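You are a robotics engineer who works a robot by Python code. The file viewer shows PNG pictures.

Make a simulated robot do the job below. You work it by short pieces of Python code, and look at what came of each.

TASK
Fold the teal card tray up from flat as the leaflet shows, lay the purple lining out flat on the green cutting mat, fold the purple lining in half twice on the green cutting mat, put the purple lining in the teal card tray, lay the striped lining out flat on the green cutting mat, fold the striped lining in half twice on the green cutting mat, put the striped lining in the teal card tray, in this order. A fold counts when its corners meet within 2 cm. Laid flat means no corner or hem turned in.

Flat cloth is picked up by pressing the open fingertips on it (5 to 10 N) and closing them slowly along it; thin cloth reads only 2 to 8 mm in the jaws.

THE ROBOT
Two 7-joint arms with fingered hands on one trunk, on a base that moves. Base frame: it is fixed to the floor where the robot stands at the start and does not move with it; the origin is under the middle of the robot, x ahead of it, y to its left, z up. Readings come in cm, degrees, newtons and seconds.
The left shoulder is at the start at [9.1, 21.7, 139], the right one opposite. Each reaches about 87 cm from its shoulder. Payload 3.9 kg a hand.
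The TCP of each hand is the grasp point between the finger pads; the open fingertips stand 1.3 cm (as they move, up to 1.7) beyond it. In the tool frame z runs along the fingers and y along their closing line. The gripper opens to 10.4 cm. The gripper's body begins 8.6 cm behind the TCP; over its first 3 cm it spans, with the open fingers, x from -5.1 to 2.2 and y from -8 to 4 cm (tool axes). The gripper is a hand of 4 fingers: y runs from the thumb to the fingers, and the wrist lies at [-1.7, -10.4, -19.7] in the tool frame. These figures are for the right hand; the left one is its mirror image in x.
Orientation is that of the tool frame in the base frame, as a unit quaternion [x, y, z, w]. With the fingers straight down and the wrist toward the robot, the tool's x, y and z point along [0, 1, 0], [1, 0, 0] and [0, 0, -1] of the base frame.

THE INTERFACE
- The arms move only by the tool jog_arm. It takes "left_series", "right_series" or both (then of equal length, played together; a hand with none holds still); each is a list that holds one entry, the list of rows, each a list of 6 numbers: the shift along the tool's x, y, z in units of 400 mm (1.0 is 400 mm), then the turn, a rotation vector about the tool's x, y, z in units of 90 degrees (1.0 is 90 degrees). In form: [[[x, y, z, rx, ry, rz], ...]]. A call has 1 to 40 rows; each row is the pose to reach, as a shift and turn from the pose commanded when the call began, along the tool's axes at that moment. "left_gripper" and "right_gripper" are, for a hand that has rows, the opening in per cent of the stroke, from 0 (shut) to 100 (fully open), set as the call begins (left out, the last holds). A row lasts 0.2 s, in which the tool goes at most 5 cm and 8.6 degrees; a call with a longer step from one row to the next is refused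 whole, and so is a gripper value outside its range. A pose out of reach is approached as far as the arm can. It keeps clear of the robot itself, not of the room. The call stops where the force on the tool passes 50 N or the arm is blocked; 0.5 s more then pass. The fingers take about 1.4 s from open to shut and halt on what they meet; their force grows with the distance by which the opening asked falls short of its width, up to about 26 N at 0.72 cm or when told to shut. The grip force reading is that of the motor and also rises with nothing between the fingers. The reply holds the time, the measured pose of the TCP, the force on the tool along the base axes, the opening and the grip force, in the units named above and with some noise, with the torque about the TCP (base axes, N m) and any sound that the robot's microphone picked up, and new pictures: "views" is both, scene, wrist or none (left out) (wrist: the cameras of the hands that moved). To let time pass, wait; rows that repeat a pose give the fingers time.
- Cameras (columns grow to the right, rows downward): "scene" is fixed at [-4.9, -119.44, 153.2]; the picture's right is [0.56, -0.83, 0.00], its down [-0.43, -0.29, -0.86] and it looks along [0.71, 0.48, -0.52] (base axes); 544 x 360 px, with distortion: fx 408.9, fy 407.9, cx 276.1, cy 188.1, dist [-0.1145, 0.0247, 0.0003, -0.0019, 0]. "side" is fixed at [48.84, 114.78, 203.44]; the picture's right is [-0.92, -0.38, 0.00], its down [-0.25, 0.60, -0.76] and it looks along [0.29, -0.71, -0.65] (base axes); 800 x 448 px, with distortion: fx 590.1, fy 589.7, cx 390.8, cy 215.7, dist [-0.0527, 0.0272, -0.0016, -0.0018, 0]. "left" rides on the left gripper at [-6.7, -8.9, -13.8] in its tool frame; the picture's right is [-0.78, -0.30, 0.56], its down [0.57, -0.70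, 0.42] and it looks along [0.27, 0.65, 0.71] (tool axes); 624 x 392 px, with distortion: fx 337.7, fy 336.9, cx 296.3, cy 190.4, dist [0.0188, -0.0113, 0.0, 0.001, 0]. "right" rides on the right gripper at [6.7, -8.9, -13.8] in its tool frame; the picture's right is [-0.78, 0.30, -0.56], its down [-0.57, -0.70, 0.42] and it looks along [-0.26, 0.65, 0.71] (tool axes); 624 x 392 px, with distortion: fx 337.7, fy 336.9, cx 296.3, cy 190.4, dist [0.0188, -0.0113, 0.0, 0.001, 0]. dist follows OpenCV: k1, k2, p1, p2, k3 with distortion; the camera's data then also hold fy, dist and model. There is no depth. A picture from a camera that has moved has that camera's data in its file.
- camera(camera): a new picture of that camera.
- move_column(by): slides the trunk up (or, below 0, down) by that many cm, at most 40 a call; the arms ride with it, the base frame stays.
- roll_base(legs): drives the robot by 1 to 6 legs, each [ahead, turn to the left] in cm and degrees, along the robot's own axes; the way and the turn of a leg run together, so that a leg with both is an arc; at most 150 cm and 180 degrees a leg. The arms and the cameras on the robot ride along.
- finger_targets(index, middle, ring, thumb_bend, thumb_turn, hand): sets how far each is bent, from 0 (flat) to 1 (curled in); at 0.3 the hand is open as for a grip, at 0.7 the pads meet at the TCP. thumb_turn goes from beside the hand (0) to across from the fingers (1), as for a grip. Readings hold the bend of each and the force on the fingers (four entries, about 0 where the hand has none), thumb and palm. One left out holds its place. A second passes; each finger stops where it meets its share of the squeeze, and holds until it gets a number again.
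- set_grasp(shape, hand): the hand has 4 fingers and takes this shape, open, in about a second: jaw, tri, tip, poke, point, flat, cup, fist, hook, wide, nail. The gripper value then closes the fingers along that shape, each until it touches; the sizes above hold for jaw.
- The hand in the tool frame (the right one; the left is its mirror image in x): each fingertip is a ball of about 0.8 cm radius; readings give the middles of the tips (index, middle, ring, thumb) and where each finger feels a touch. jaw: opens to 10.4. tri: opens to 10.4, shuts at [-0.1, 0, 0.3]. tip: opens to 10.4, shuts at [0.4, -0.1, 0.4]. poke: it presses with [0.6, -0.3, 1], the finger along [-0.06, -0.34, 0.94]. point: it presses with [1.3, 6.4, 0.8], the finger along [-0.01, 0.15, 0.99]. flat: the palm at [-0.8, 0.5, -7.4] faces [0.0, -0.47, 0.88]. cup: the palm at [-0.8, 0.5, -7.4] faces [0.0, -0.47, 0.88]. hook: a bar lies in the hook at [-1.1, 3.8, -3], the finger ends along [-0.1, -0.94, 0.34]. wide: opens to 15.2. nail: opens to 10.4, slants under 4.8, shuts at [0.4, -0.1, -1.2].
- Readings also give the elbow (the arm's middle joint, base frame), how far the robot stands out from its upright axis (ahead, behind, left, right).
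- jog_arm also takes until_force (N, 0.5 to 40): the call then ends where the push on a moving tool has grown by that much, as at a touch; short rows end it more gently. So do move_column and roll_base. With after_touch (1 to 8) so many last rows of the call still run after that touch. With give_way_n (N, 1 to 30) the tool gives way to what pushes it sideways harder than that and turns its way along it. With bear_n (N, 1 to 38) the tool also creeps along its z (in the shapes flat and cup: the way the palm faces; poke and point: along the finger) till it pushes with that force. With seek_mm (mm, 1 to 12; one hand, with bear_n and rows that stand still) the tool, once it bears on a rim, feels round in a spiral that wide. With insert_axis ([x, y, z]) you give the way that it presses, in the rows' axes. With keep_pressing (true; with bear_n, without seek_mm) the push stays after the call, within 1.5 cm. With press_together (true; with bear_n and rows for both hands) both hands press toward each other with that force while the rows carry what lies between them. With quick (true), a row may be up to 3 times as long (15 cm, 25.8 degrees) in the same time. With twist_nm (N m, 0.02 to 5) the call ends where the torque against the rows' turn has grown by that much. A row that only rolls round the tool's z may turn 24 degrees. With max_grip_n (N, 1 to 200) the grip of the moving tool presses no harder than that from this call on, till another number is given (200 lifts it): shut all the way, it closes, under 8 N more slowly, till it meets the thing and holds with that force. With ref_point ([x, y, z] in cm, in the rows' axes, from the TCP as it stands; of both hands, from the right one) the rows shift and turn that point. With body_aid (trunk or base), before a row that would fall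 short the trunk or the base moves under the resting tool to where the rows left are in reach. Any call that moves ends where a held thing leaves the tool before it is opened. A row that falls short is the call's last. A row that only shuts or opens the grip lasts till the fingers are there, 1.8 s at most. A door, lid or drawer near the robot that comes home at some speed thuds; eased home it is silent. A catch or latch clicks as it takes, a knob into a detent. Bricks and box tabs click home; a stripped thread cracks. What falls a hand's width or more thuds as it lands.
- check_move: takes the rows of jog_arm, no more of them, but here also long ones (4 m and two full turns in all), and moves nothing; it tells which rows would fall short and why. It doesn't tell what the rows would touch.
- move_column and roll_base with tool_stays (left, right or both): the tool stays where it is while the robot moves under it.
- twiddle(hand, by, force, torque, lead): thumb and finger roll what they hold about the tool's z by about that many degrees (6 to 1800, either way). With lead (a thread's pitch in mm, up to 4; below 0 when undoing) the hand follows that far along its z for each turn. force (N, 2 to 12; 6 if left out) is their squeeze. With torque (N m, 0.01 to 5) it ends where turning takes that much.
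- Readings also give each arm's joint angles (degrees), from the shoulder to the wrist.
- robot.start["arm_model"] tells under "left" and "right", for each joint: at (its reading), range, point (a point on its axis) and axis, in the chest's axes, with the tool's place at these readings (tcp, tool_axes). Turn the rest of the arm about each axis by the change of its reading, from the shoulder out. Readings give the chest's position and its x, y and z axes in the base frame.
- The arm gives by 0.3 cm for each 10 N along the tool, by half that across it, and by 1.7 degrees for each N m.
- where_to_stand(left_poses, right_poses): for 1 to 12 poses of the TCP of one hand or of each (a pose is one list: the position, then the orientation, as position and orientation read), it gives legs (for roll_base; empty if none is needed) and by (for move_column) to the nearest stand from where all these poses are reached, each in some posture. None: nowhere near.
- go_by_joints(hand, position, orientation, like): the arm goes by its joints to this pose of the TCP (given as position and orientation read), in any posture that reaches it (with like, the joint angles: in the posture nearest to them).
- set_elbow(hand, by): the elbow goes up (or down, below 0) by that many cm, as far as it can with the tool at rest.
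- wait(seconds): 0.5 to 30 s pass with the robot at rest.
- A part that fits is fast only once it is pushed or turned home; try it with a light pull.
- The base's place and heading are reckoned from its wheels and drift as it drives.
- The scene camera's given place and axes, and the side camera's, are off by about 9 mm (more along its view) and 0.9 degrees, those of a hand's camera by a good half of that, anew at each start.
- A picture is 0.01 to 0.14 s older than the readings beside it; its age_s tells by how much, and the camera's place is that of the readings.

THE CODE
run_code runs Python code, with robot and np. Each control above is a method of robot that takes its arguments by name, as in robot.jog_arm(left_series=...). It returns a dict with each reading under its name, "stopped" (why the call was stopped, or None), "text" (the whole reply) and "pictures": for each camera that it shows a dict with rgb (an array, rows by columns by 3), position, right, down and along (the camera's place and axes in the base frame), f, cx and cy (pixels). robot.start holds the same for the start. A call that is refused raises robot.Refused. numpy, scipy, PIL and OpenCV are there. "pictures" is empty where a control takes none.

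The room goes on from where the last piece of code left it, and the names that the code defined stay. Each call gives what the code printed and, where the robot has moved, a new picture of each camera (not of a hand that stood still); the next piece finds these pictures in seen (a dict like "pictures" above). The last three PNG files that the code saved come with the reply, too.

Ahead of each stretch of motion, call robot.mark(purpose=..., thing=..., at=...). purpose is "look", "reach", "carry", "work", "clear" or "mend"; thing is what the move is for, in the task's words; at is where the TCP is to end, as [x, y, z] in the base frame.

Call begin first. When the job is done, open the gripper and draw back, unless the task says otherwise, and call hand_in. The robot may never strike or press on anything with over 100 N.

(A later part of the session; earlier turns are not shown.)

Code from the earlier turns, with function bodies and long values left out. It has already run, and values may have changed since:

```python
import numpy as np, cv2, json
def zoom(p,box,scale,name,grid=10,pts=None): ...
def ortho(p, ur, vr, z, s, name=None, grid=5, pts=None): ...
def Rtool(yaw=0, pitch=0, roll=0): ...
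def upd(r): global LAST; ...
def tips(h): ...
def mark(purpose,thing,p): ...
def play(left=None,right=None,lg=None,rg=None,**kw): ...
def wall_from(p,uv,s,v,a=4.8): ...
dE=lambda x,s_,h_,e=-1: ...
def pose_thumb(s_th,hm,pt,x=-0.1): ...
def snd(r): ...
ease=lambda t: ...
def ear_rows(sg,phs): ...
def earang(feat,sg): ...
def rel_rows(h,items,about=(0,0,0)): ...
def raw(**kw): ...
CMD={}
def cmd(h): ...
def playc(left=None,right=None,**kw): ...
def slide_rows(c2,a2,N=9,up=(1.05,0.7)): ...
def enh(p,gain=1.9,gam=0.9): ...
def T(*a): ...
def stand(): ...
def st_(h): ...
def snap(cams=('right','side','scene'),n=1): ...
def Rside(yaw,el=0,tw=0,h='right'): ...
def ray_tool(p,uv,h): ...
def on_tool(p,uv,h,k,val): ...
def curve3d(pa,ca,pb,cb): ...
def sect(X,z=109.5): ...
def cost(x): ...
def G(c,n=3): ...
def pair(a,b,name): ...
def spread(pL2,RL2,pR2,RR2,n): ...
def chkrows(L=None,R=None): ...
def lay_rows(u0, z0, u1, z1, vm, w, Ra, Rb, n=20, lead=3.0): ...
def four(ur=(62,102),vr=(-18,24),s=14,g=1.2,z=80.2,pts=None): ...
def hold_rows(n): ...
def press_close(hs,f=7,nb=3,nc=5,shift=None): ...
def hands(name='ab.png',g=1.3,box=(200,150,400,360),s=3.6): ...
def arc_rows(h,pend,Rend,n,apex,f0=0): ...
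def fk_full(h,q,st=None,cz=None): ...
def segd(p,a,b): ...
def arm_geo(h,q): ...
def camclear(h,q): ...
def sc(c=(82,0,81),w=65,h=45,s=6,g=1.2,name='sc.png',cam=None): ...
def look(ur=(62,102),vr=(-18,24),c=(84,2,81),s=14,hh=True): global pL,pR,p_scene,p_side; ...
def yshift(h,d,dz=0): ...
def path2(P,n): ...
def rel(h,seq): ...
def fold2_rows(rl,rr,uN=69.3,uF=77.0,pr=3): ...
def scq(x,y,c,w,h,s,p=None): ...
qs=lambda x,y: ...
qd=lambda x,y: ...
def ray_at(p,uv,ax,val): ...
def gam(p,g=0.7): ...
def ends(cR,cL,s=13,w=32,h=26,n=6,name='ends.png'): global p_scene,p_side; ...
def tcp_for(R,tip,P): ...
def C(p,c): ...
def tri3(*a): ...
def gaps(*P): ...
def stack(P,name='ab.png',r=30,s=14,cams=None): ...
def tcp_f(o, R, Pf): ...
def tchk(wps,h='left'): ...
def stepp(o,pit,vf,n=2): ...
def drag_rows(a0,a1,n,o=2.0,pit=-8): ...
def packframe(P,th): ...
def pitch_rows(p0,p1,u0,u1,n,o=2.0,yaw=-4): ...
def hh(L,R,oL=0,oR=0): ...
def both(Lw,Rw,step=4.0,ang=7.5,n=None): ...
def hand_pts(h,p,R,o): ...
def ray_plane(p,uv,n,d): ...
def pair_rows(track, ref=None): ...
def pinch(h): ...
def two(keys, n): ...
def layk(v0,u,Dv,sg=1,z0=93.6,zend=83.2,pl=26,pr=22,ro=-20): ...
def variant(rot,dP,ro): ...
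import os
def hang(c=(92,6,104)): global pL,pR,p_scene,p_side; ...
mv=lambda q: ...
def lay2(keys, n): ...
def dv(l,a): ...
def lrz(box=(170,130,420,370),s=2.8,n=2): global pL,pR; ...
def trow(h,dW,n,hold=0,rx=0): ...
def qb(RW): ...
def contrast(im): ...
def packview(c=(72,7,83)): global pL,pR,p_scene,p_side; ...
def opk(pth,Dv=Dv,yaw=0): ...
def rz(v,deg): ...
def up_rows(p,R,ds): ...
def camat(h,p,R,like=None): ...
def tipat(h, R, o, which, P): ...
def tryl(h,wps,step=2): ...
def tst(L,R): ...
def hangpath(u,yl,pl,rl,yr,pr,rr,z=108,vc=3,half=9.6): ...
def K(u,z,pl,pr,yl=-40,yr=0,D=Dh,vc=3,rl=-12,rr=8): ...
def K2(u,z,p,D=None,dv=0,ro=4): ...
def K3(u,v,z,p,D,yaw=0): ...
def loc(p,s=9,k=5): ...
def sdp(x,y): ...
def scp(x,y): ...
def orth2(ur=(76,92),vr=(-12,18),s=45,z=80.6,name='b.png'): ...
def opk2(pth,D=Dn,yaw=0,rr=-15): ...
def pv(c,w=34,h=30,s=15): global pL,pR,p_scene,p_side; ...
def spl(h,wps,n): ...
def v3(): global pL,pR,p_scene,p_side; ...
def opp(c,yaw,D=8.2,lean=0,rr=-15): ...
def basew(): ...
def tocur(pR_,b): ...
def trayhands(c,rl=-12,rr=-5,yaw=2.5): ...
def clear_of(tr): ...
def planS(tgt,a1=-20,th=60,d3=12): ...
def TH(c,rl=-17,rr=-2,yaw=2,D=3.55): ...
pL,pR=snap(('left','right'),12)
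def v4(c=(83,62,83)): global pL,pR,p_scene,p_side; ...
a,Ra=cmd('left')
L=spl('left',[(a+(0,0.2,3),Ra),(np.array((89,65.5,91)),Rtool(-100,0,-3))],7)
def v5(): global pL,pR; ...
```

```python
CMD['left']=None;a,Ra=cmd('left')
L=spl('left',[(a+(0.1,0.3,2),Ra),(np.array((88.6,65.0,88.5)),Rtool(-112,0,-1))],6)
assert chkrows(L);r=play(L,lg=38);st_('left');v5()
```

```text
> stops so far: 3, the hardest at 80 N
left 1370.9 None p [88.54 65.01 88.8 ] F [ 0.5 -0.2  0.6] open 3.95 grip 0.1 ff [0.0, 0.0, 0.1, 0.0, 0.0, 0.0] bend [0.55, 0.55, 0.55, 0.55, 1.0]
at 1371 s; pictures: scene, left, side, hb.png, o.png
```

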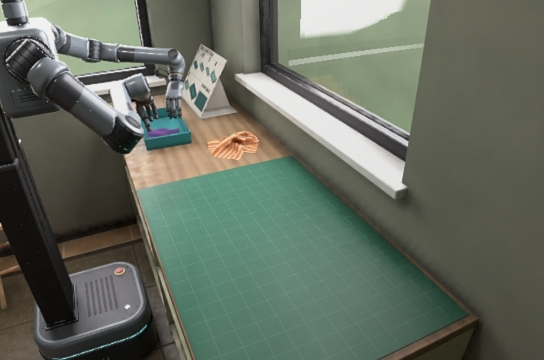

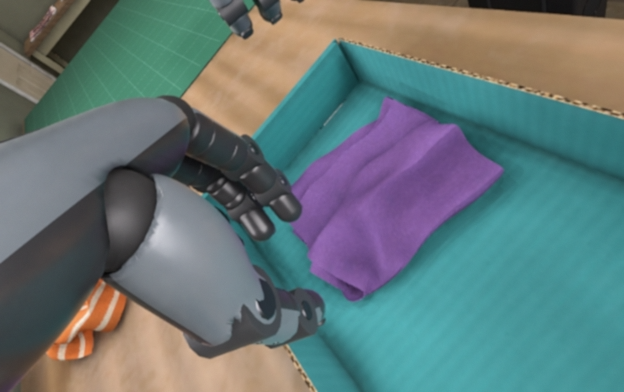

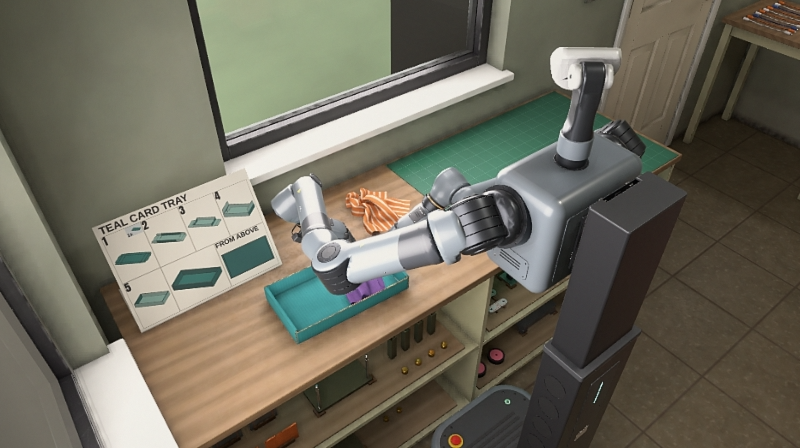

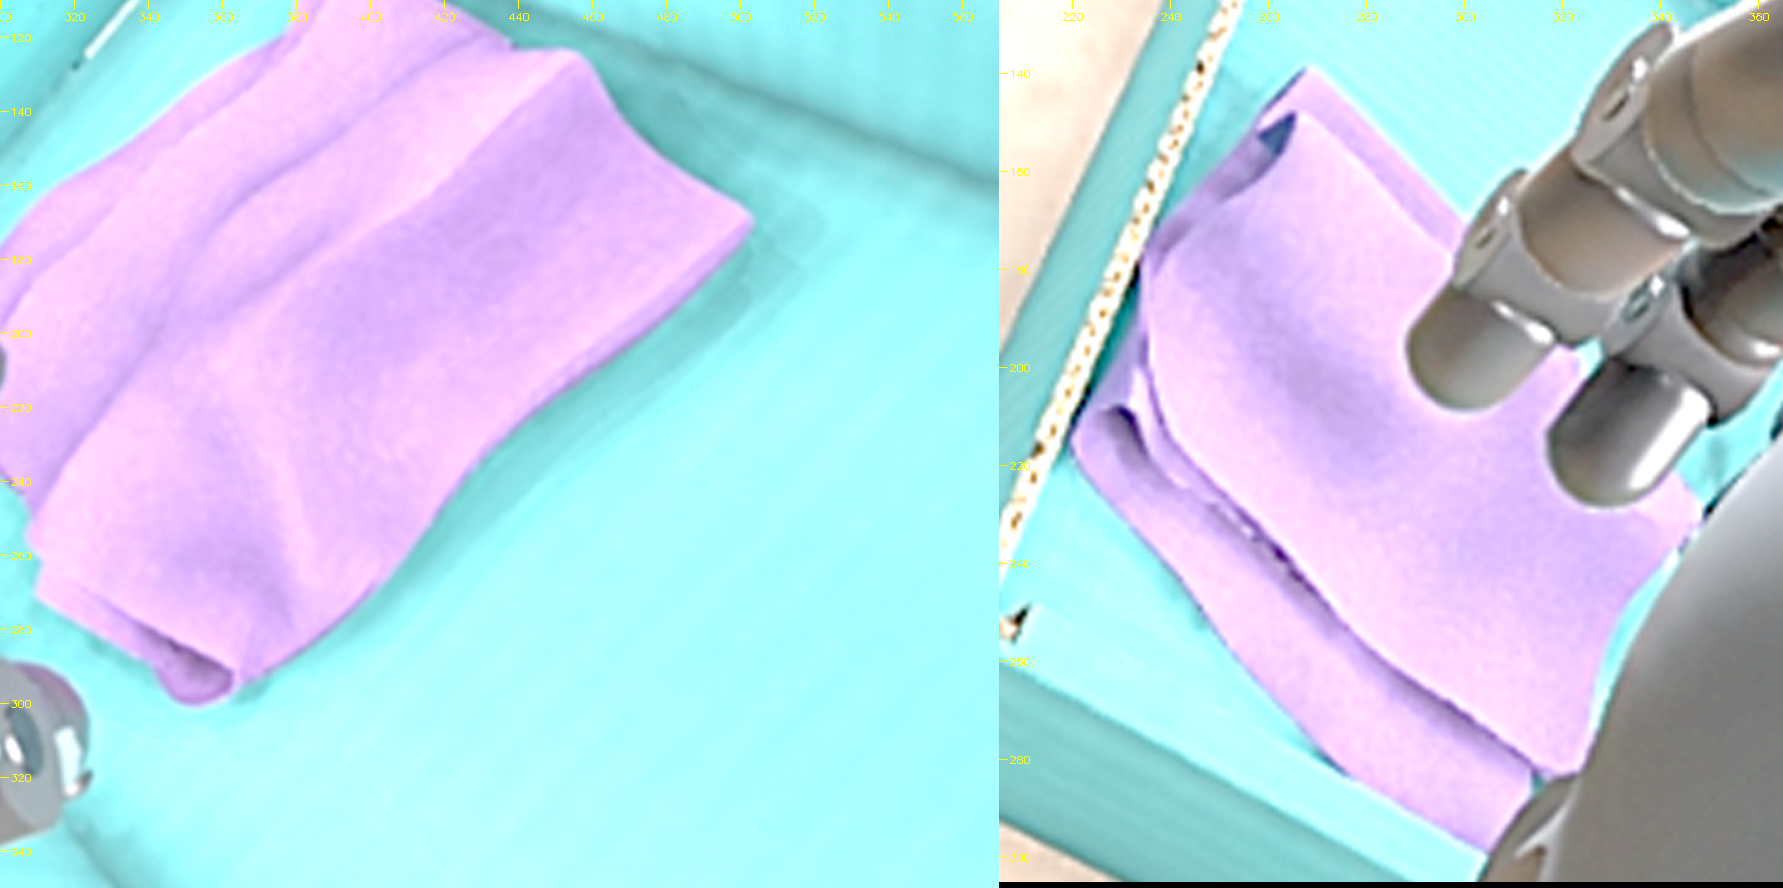

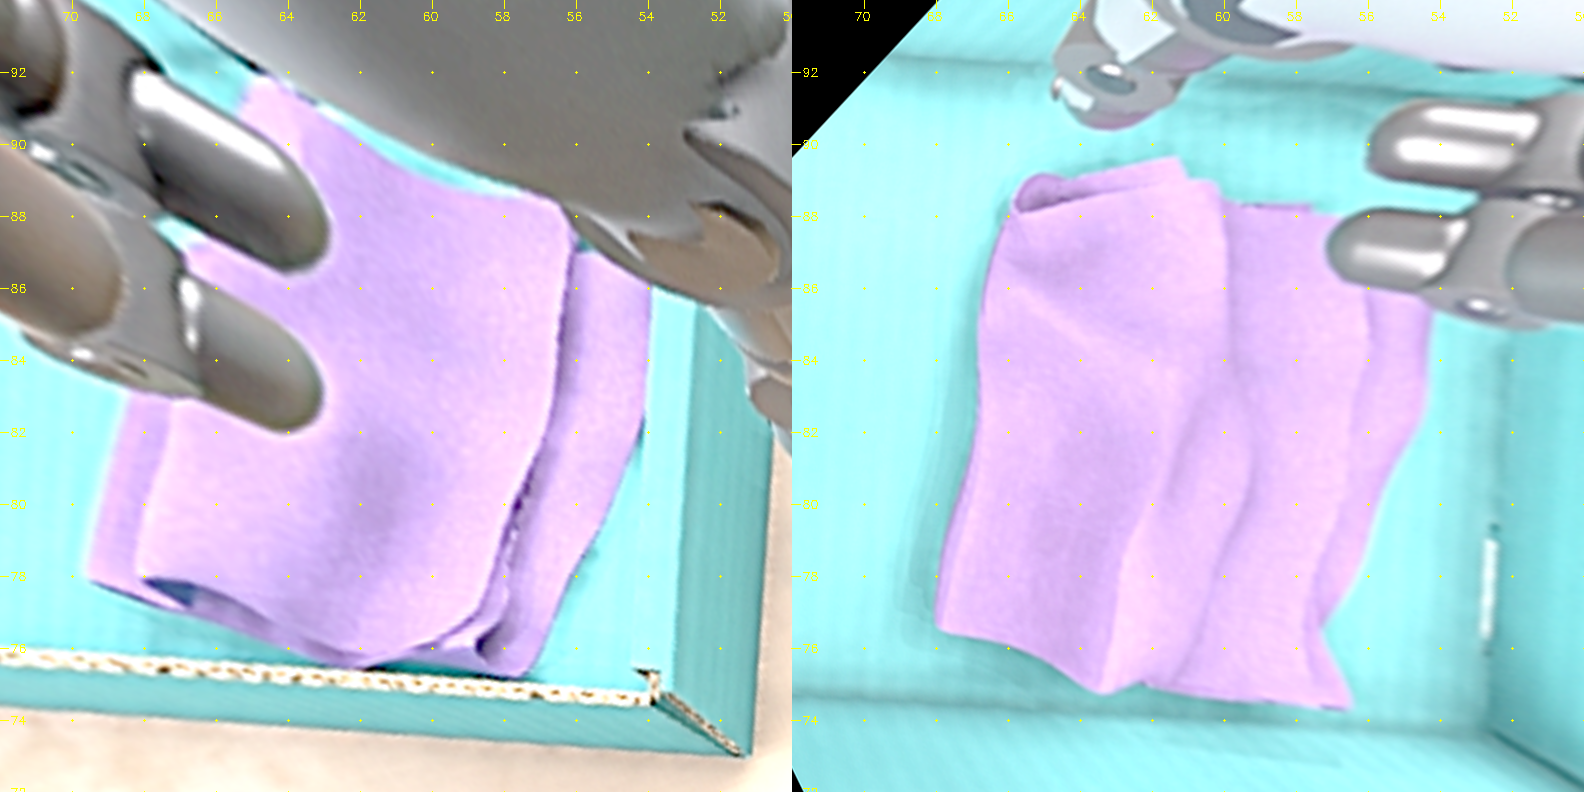

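```python
Rs_=Rtool(-112,5,0);o=5
pts=[(88.6,68.3,85.0),(88.0,66.9,82.3),(87.3,65.3,81.65)]
wp=[(tipat('left',Rs_,o,'thumb',P),Rs_) for P in pts];print([np.round(w[0],1) for w in wp])
L=spl('left',wp,9)
assert chkrows(L)
mark('mend','purple lining',wp[-1][0])
r=play(L,lg=o);st_('left')
r=raw(left_series=hold_rows(3),bear_n=4);CMD['left']=None;st_('left');print(tips('left'))
v4()
```

```text
[array([88.2, 67.3, 85.3]), array([87.6, 65.9, 82.6]), array([86.9, 64.3, 82. ])]
  > stops so far: 3, the hardest at 80 N
left 1373.2 None p [86.69 64.29 81.89] F [0.2 1.4 1.8] open 0.53 grip 0.0 ff [0.1, 0.1, 0.1, 0.0, 0.1, 0.0] bend [0.68, 0.68, 0.68, 0.67, 1.0]
  > stops so far: 3, the hardest at 80 N
left 1374.0 None p [86.71 64.4  81.77] F [ 0.3 -0.2  3.3] open 0.66 grip 0.1 ff [0.0, 0.1, 0.0, 0.1, 0.1, 0.0] bend [0.69, 0.68, 0.68, 0.67, 1.0]
[[85.62699613 63.7580917  81.41117937]
 [87.30103919 62.93711507 81.57016739]
 [89.05663297 62.240356   81.90753556]
 [87.13943325 65.50932221 81.30761458]]
at 1374 s; pictures: scene, left, side, hb.png
```

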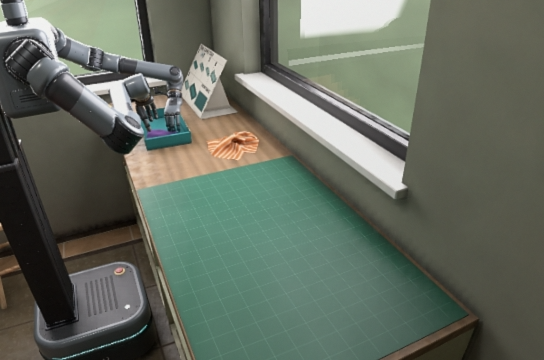

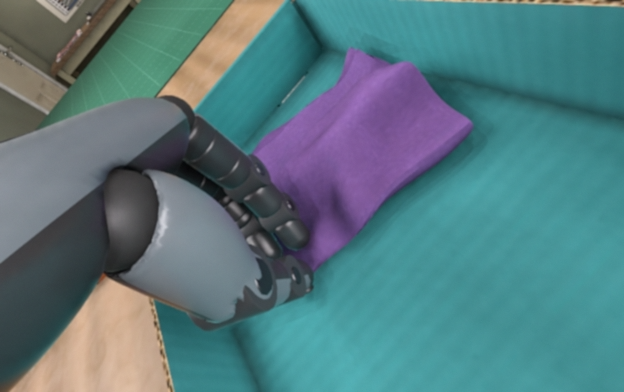

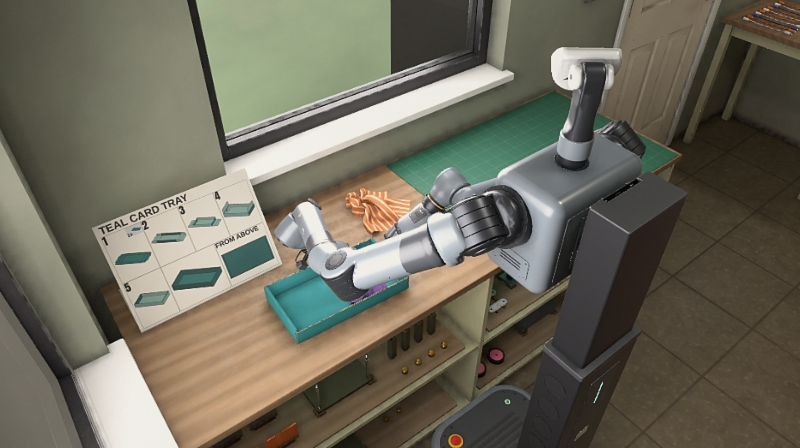

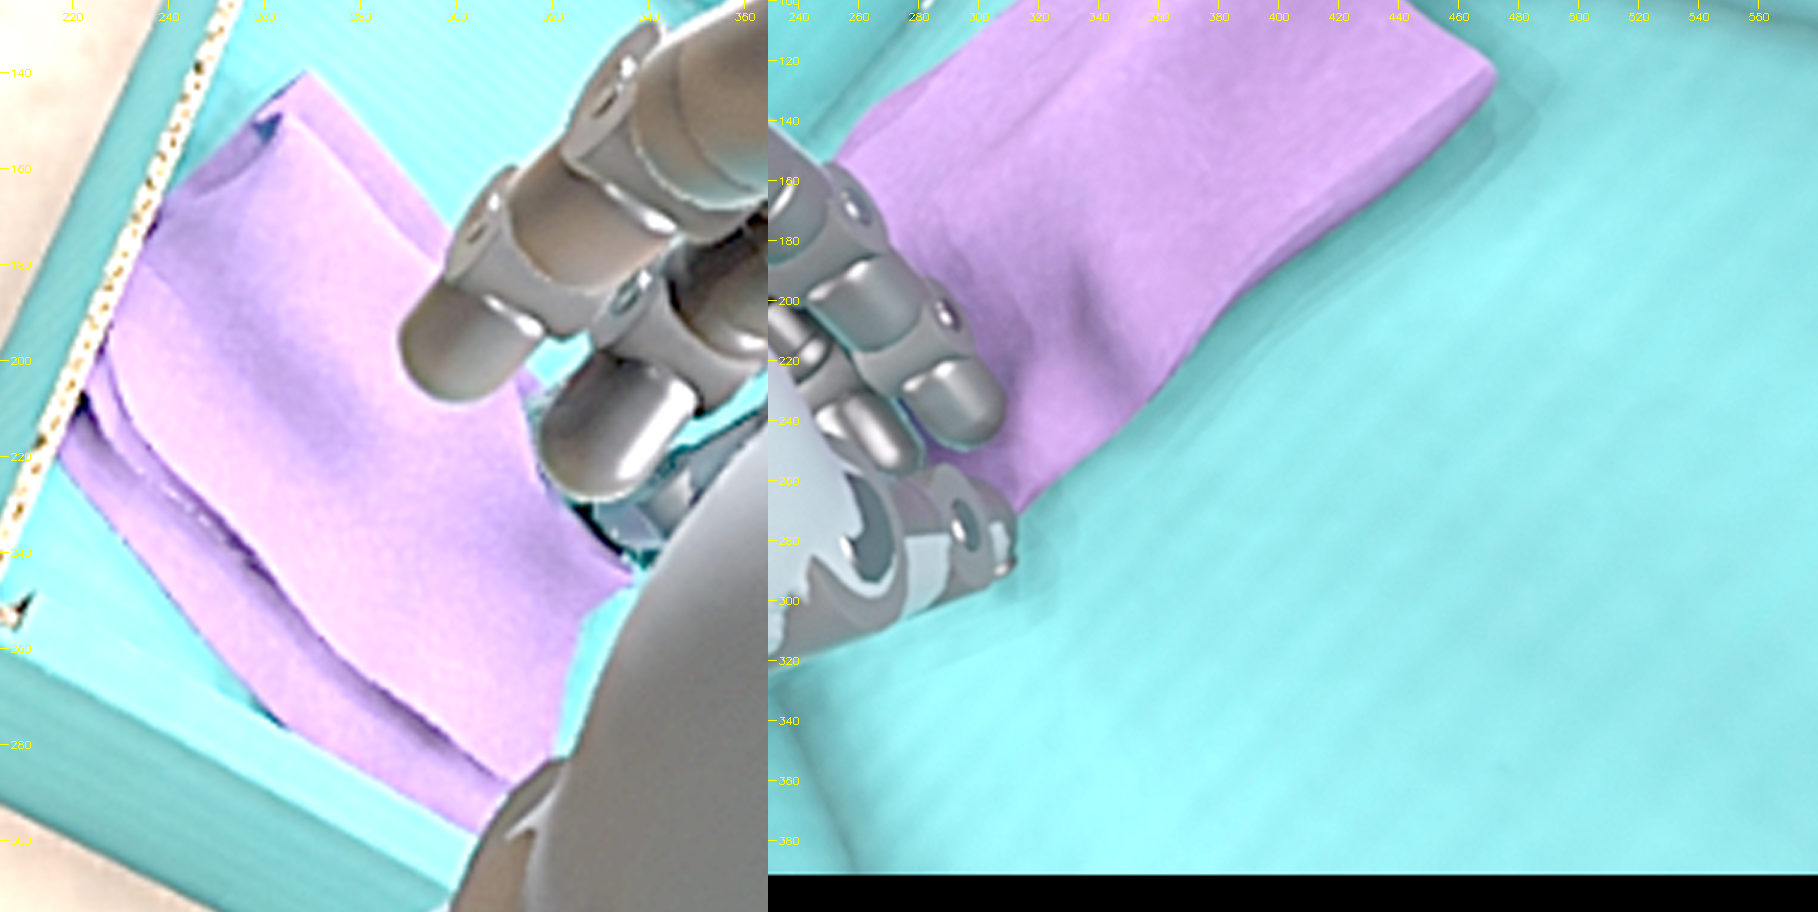

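```python
r=upd(robot.finger_targets(middle=0.27,ring=0.33,hand='left'));st_('left');print(tips('left'));v4()
```

```text
left 1375.4 None p [86.98 64.37 81.85] F [1.3 0.  3.3] open 0.95 grip 1.1 ff [0.1, 0.0, 0.0, 0.1, 1.9, 0.0] bend [0.67, 0.41, 0.36, 0.67, 1.0]
[[85.76346448 63.52437623 81.57006584]
 [86.25732356 59.85980313 81.56738478]
 [88.16787255 58.29834791 82.16743489]
 [87.40424505 65.47464609 81.38652679]]
at 1376 s; pictures: scene, left, side, hb.png
```

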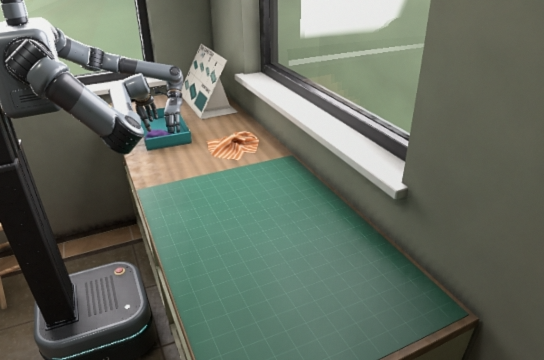

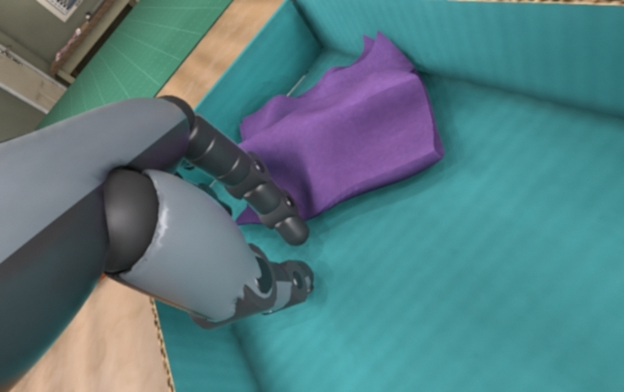

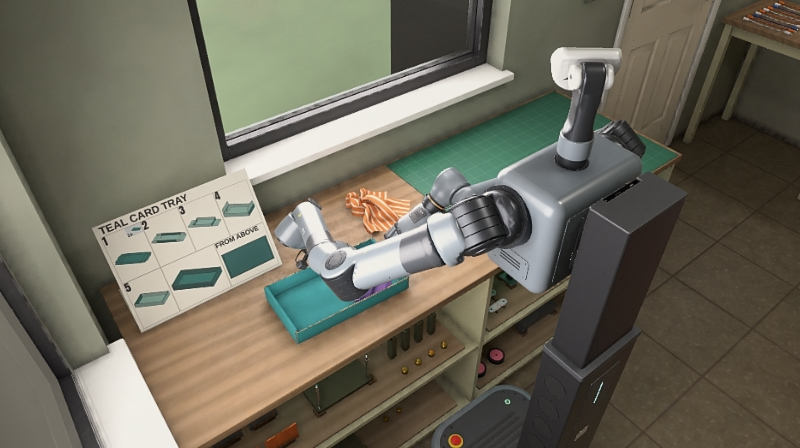

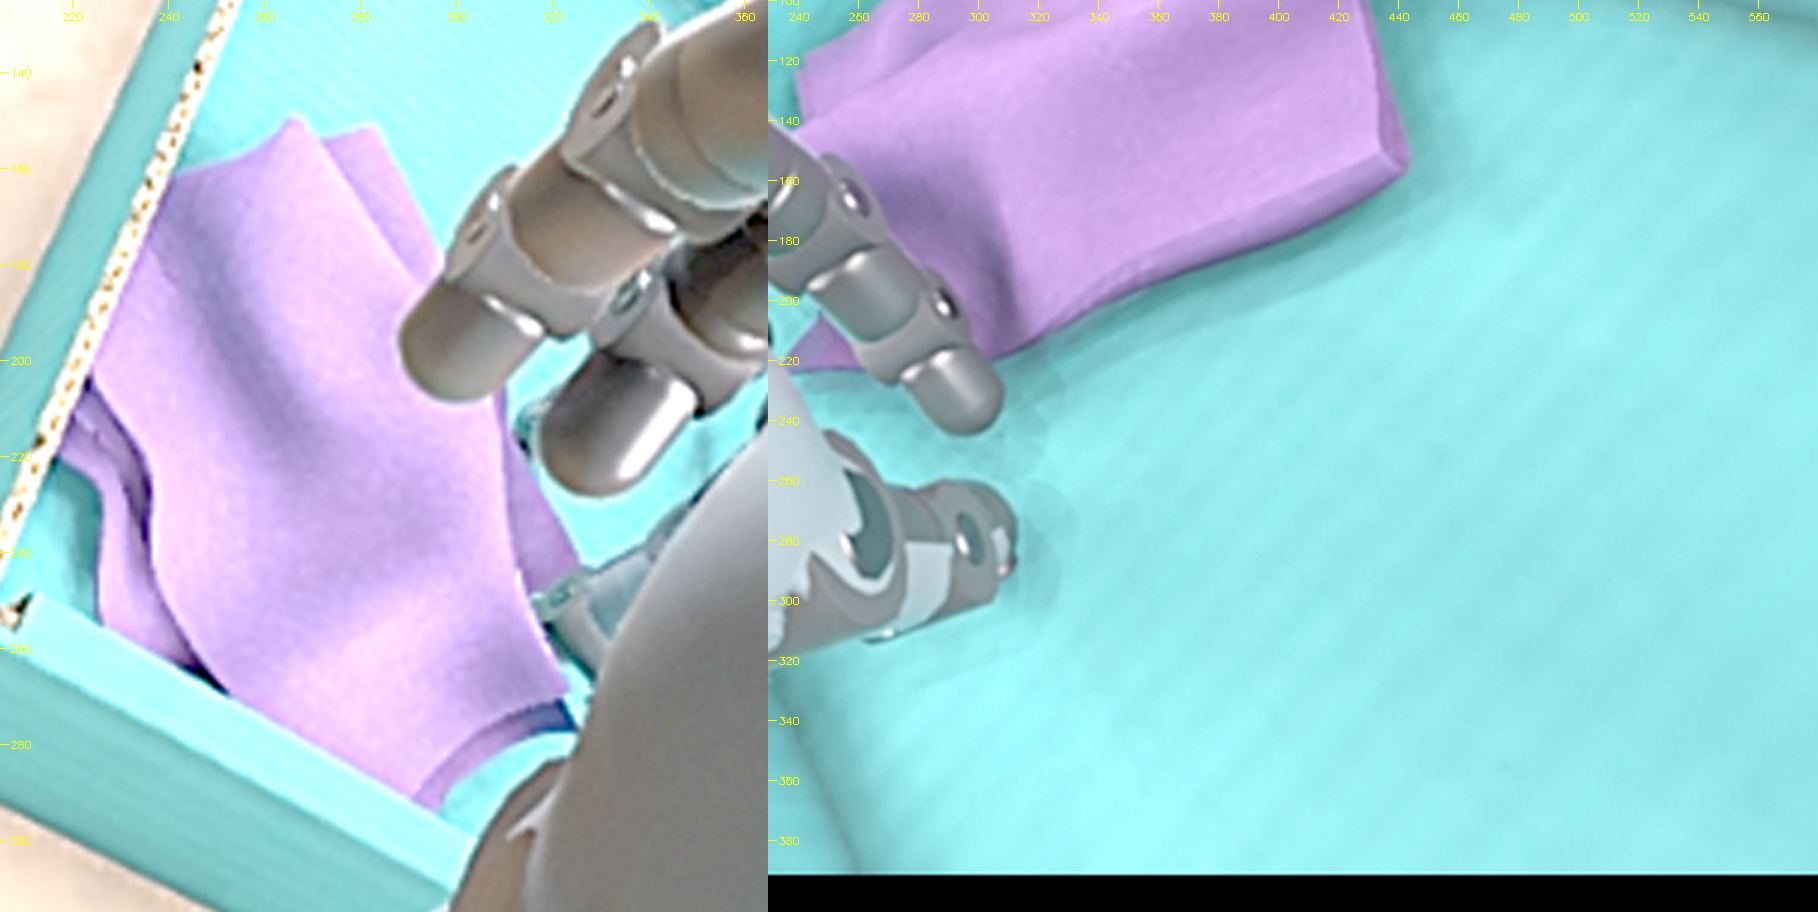

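```python
CMD['left']=None;a,Ra=cmd('left')
mark('mend','purple lining',(88,62,89))
L=spl('left',[(a+(0.1,0.3,2.5),Ra),(np.array((89.0,63.0,90)),Rtool(-108,0,-1))],7)
assert chkrows(L);r=play(L);st_('left')
if r['stopped']:
    CMD['left']=None;L=spl('left',[(np.array((89.0,63.0,90)),Rtool(-108,0,-1))],6);r=play(L,lg=20)
def v5():
    global pL,pR
    pL,pR=snap(('left','right'),10)
    zoom(gam(enh(pL,1.8),.7),(250,70,530,330),3.5,'a_.png',20);zoom(gam(enh(pR,1.8),.6),(205,125,365,305),4.9,'b_.png',20);pair('a_.png','b_.png','hb.png')
    ortho(gam(enh(pR,1.7),.6),(72,94),(50,72),80.7,36,'a_.png',2);ortho(gam(enh(pL,1.7),.6),(72,94),(50,72),80.7,36,'b_.png',2);pair('a_.png','b_.png','o.png');os.remove('a_.png');os.remove('b_.png')
v5()
```

```text
> stops so far: 3, the hardest at 80 N
left 1377.9 None p [88.84 62.75 89.73] F [ 0.2 -0.2 -0.1] open 0.95 grip 0.1 ff [0.0, 0.1, 0.0, 0.0, 0.0, 0.0] bend [0.67, 0.27, 0.33, 0.68, 1.0]
at 1378 s; pictures: scene, left, side, hb.png, o.png
```

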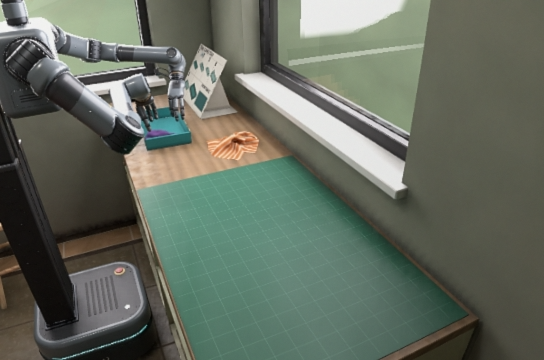

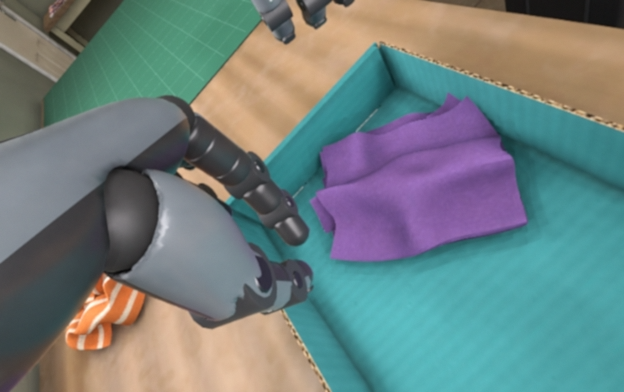

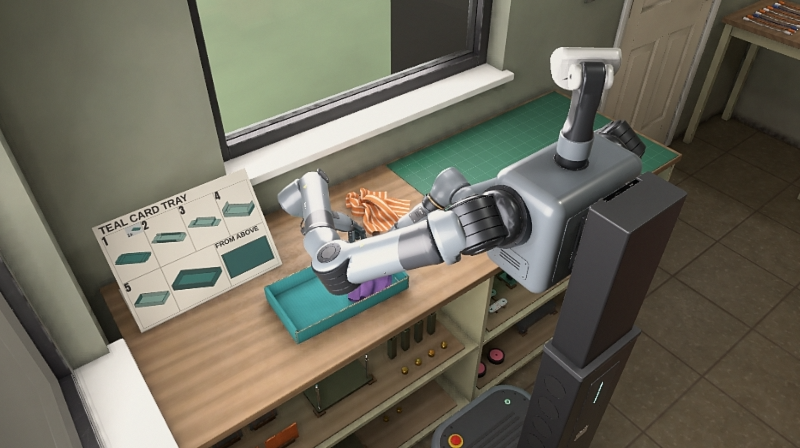

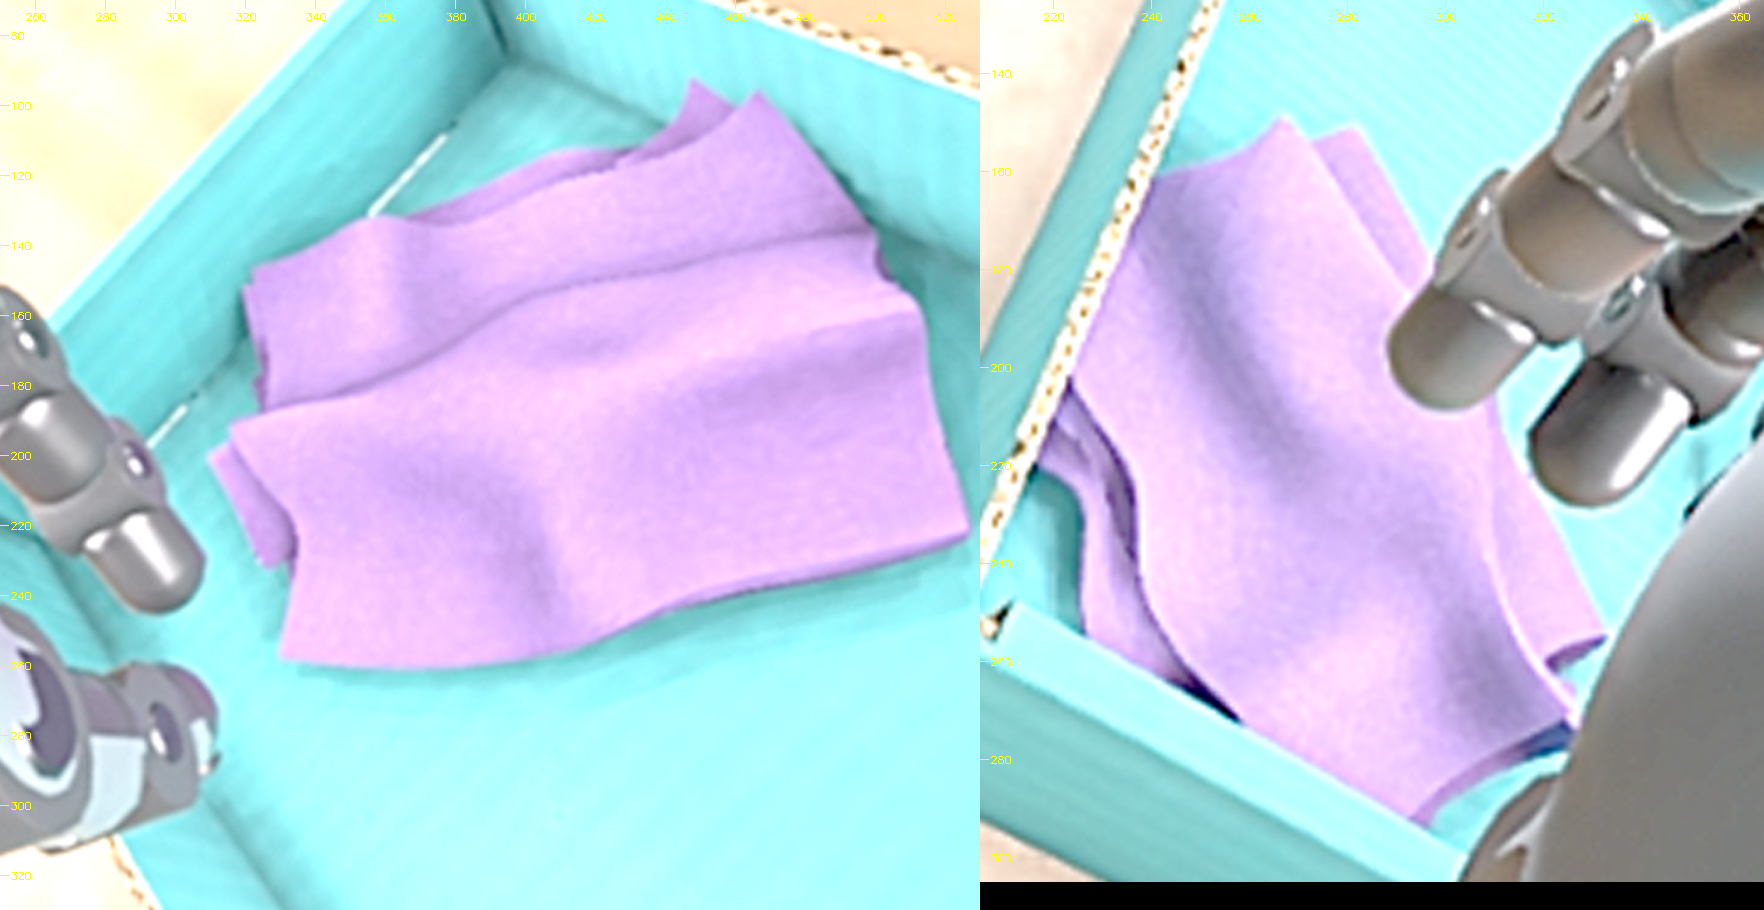

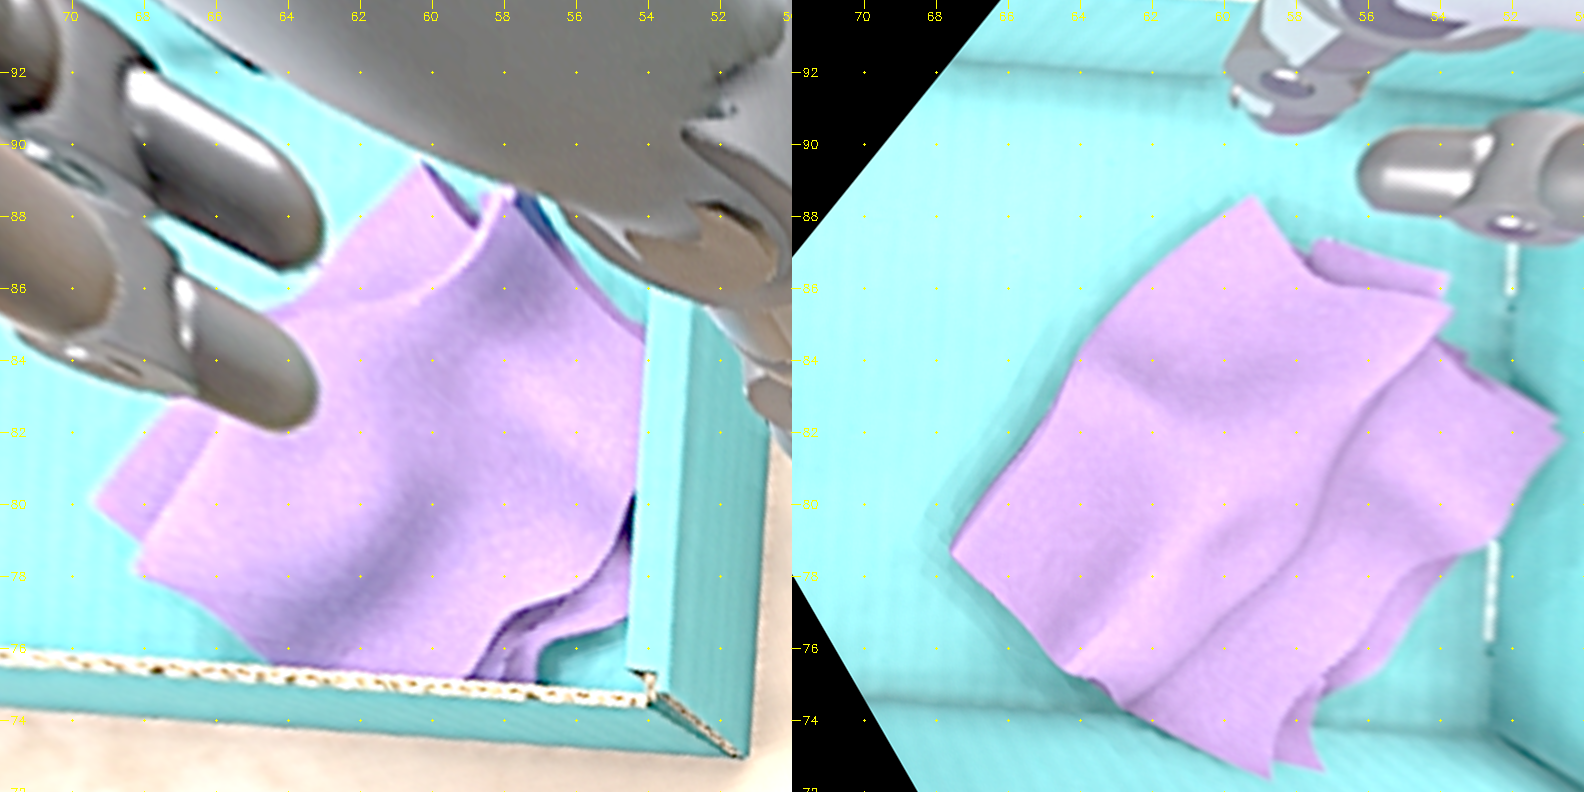

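```python
pL=G('left',24)
zoom(gam(enh(pL,2.0),.7),(300,115,385,205),10,'a_.png',10);zoom(loc(pL,5,2.5),(300,115,385,205),10,'b_.png',10);pair('a_.png','b_.png','hb.png');os.remove('a_.png');os.remove('b_.png')
for uv in [(322,146),(319,152),(322,178),(326,172),(358,131),(316,191),(309,201)]: print(uv,ray_at(pL,uv,2,80.4),ray_at(pL,uv,2,81.2),ray_at(pL,uv,2,82))
print('wall foot',ray_at(pL,(300,188),2,80.2),ray_at(pL,(356,131),2,80.2),ray_at(pL,(380,105),2,80.2))
```

```text
(322, 146) [81.7 50.2 80.4] [81.9 51.  81.2] [82.  51.8 82. ]
(319, 152) [82.4 50.4 80.4] [82.5 51.2 81.2] [82.6 52.  82. ]
(322, 178) [84.1 52.9 80.4] [84.2 53.6 81.2] [84.2 54.3 82. ]
(326, 172) [83.5 52.8 80.4] [83.5 53.5 81.2] [83.6 54.2 82. ]
(358, 131) [78.7 52.4 80.4] [79.  53.2 81.2] [79.2 53.9 82. ]
(316, 191) [85.4 53.4 80.4] [85.4 54.1 81.2] [85.4 54.8 82. ]
(309, 201) [86.5 53.6 80.4] [86.4 54.2 81.2] [86.4 54.9 82. ]
wall foot [86.1 51.5 80.2] [78.8 52.1 80.2] [75.6 52.2 80.2]
at 1378 s; pictures: hb.png
```

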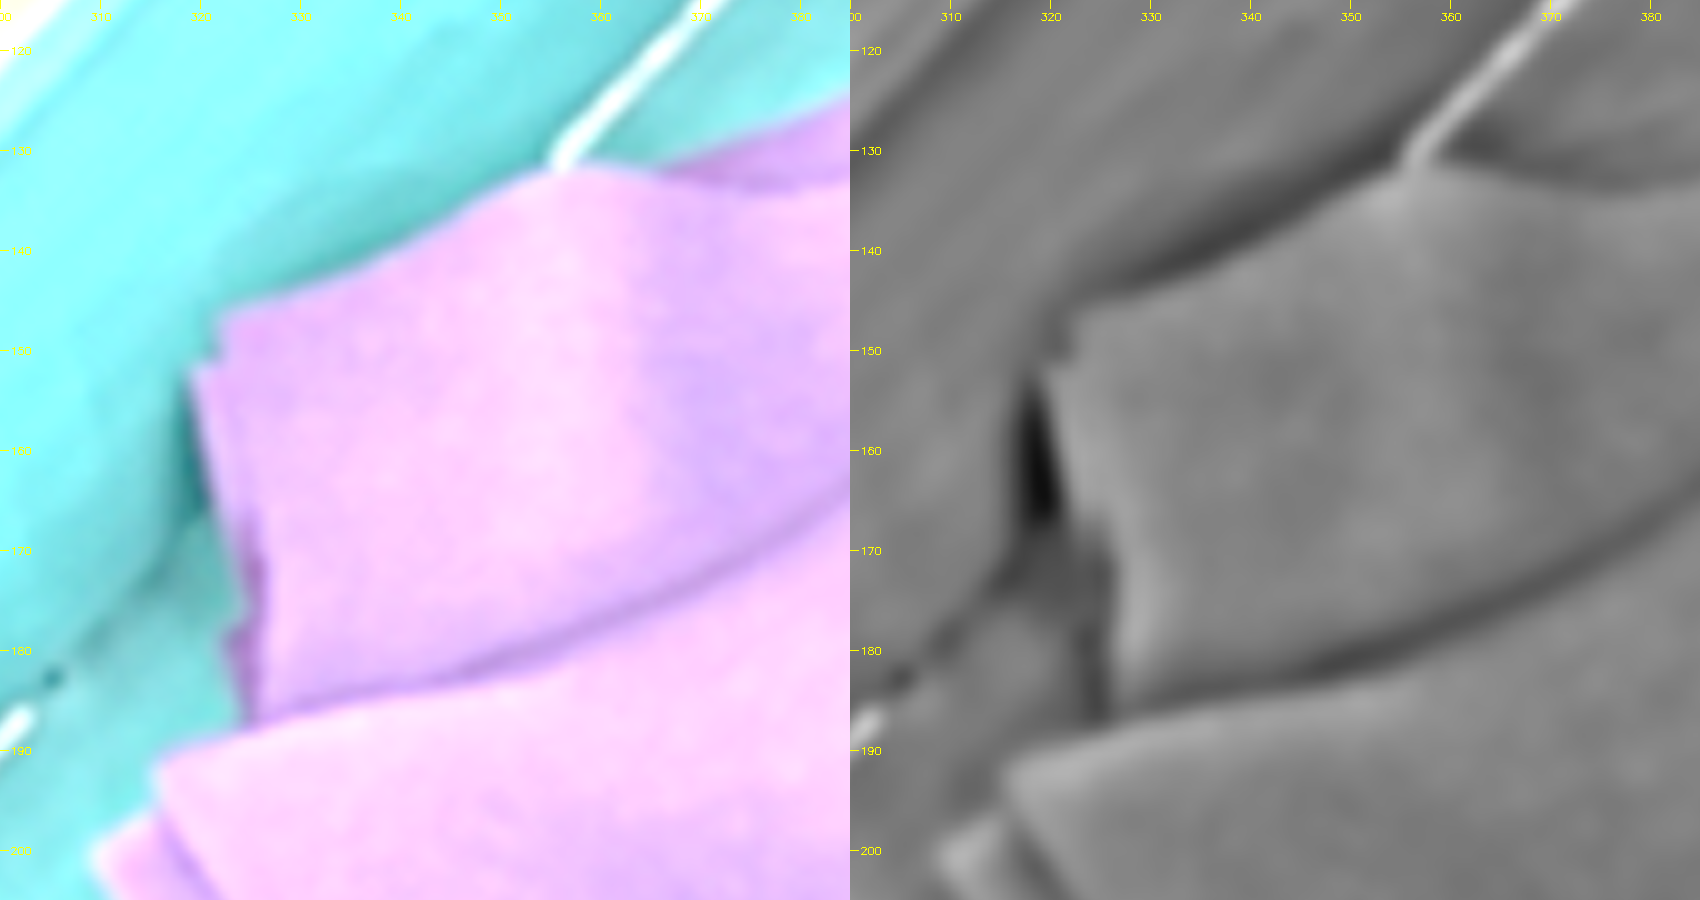

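```python
Rs_=Rtool(-122,10,0);o=4
pts=[(86.4,59.9,85.5),(86.2,59.6,81.75)]
wp=[(tipat('left',Rs_,o,'thumb',P),Rs_) for P in pts];print([np.round(w[0],1) for w in wp])
L=spl('left',wp,8)
assert chkrows(L);print(min(hh(L,[cmd('right')]*len(L),4,6.3)))
mark('mend','purple lining',wp[-1][0])
r=play(L,lg=o);st_('left')
r=raw(left_series=hold_rows(3),bear_n=4);CMD['left']=None;st_('left');print(tips('left'))
v4()
```

```text
[array([85.9, 59.1, 85.9]), array([85.7, 58.8, 82.2])]
(3.8, 3, 16)
  > stops so far: 3, the hardest at 80 N
left 1380.0 None p [85.71 59.04 82.34] F [ 0.6 -1.  -0.1] open 0.82 grip 21.0 ff [0.0, 0.0, 0.0, 0.0, 0.1, 0.1] bend [0.7, 0.67, 0.69, 0.66, 1.0]
  > stops so far: 3, the hardest at 80 N
left 1381.3 None p [85.51 59.08 81.98] F [0.4 0.3 1.5] open 0.37 grip 0.1 ff [0.0, 0.1, 0.1, 0.1, 0.0, 0.0] bend [0.69, 0.69, 0.68, 0.69, 1.0]
[[84.272113   58.67784563 81.73591781]
 [85.8850693  57.59820738 81.77657744]
 [87.49476021 56.66797947 82.18064577]
 [85.99966657 59.84529649 81.53562518]]
at 1381 s; pictures: scene, left, side, hb.png
```

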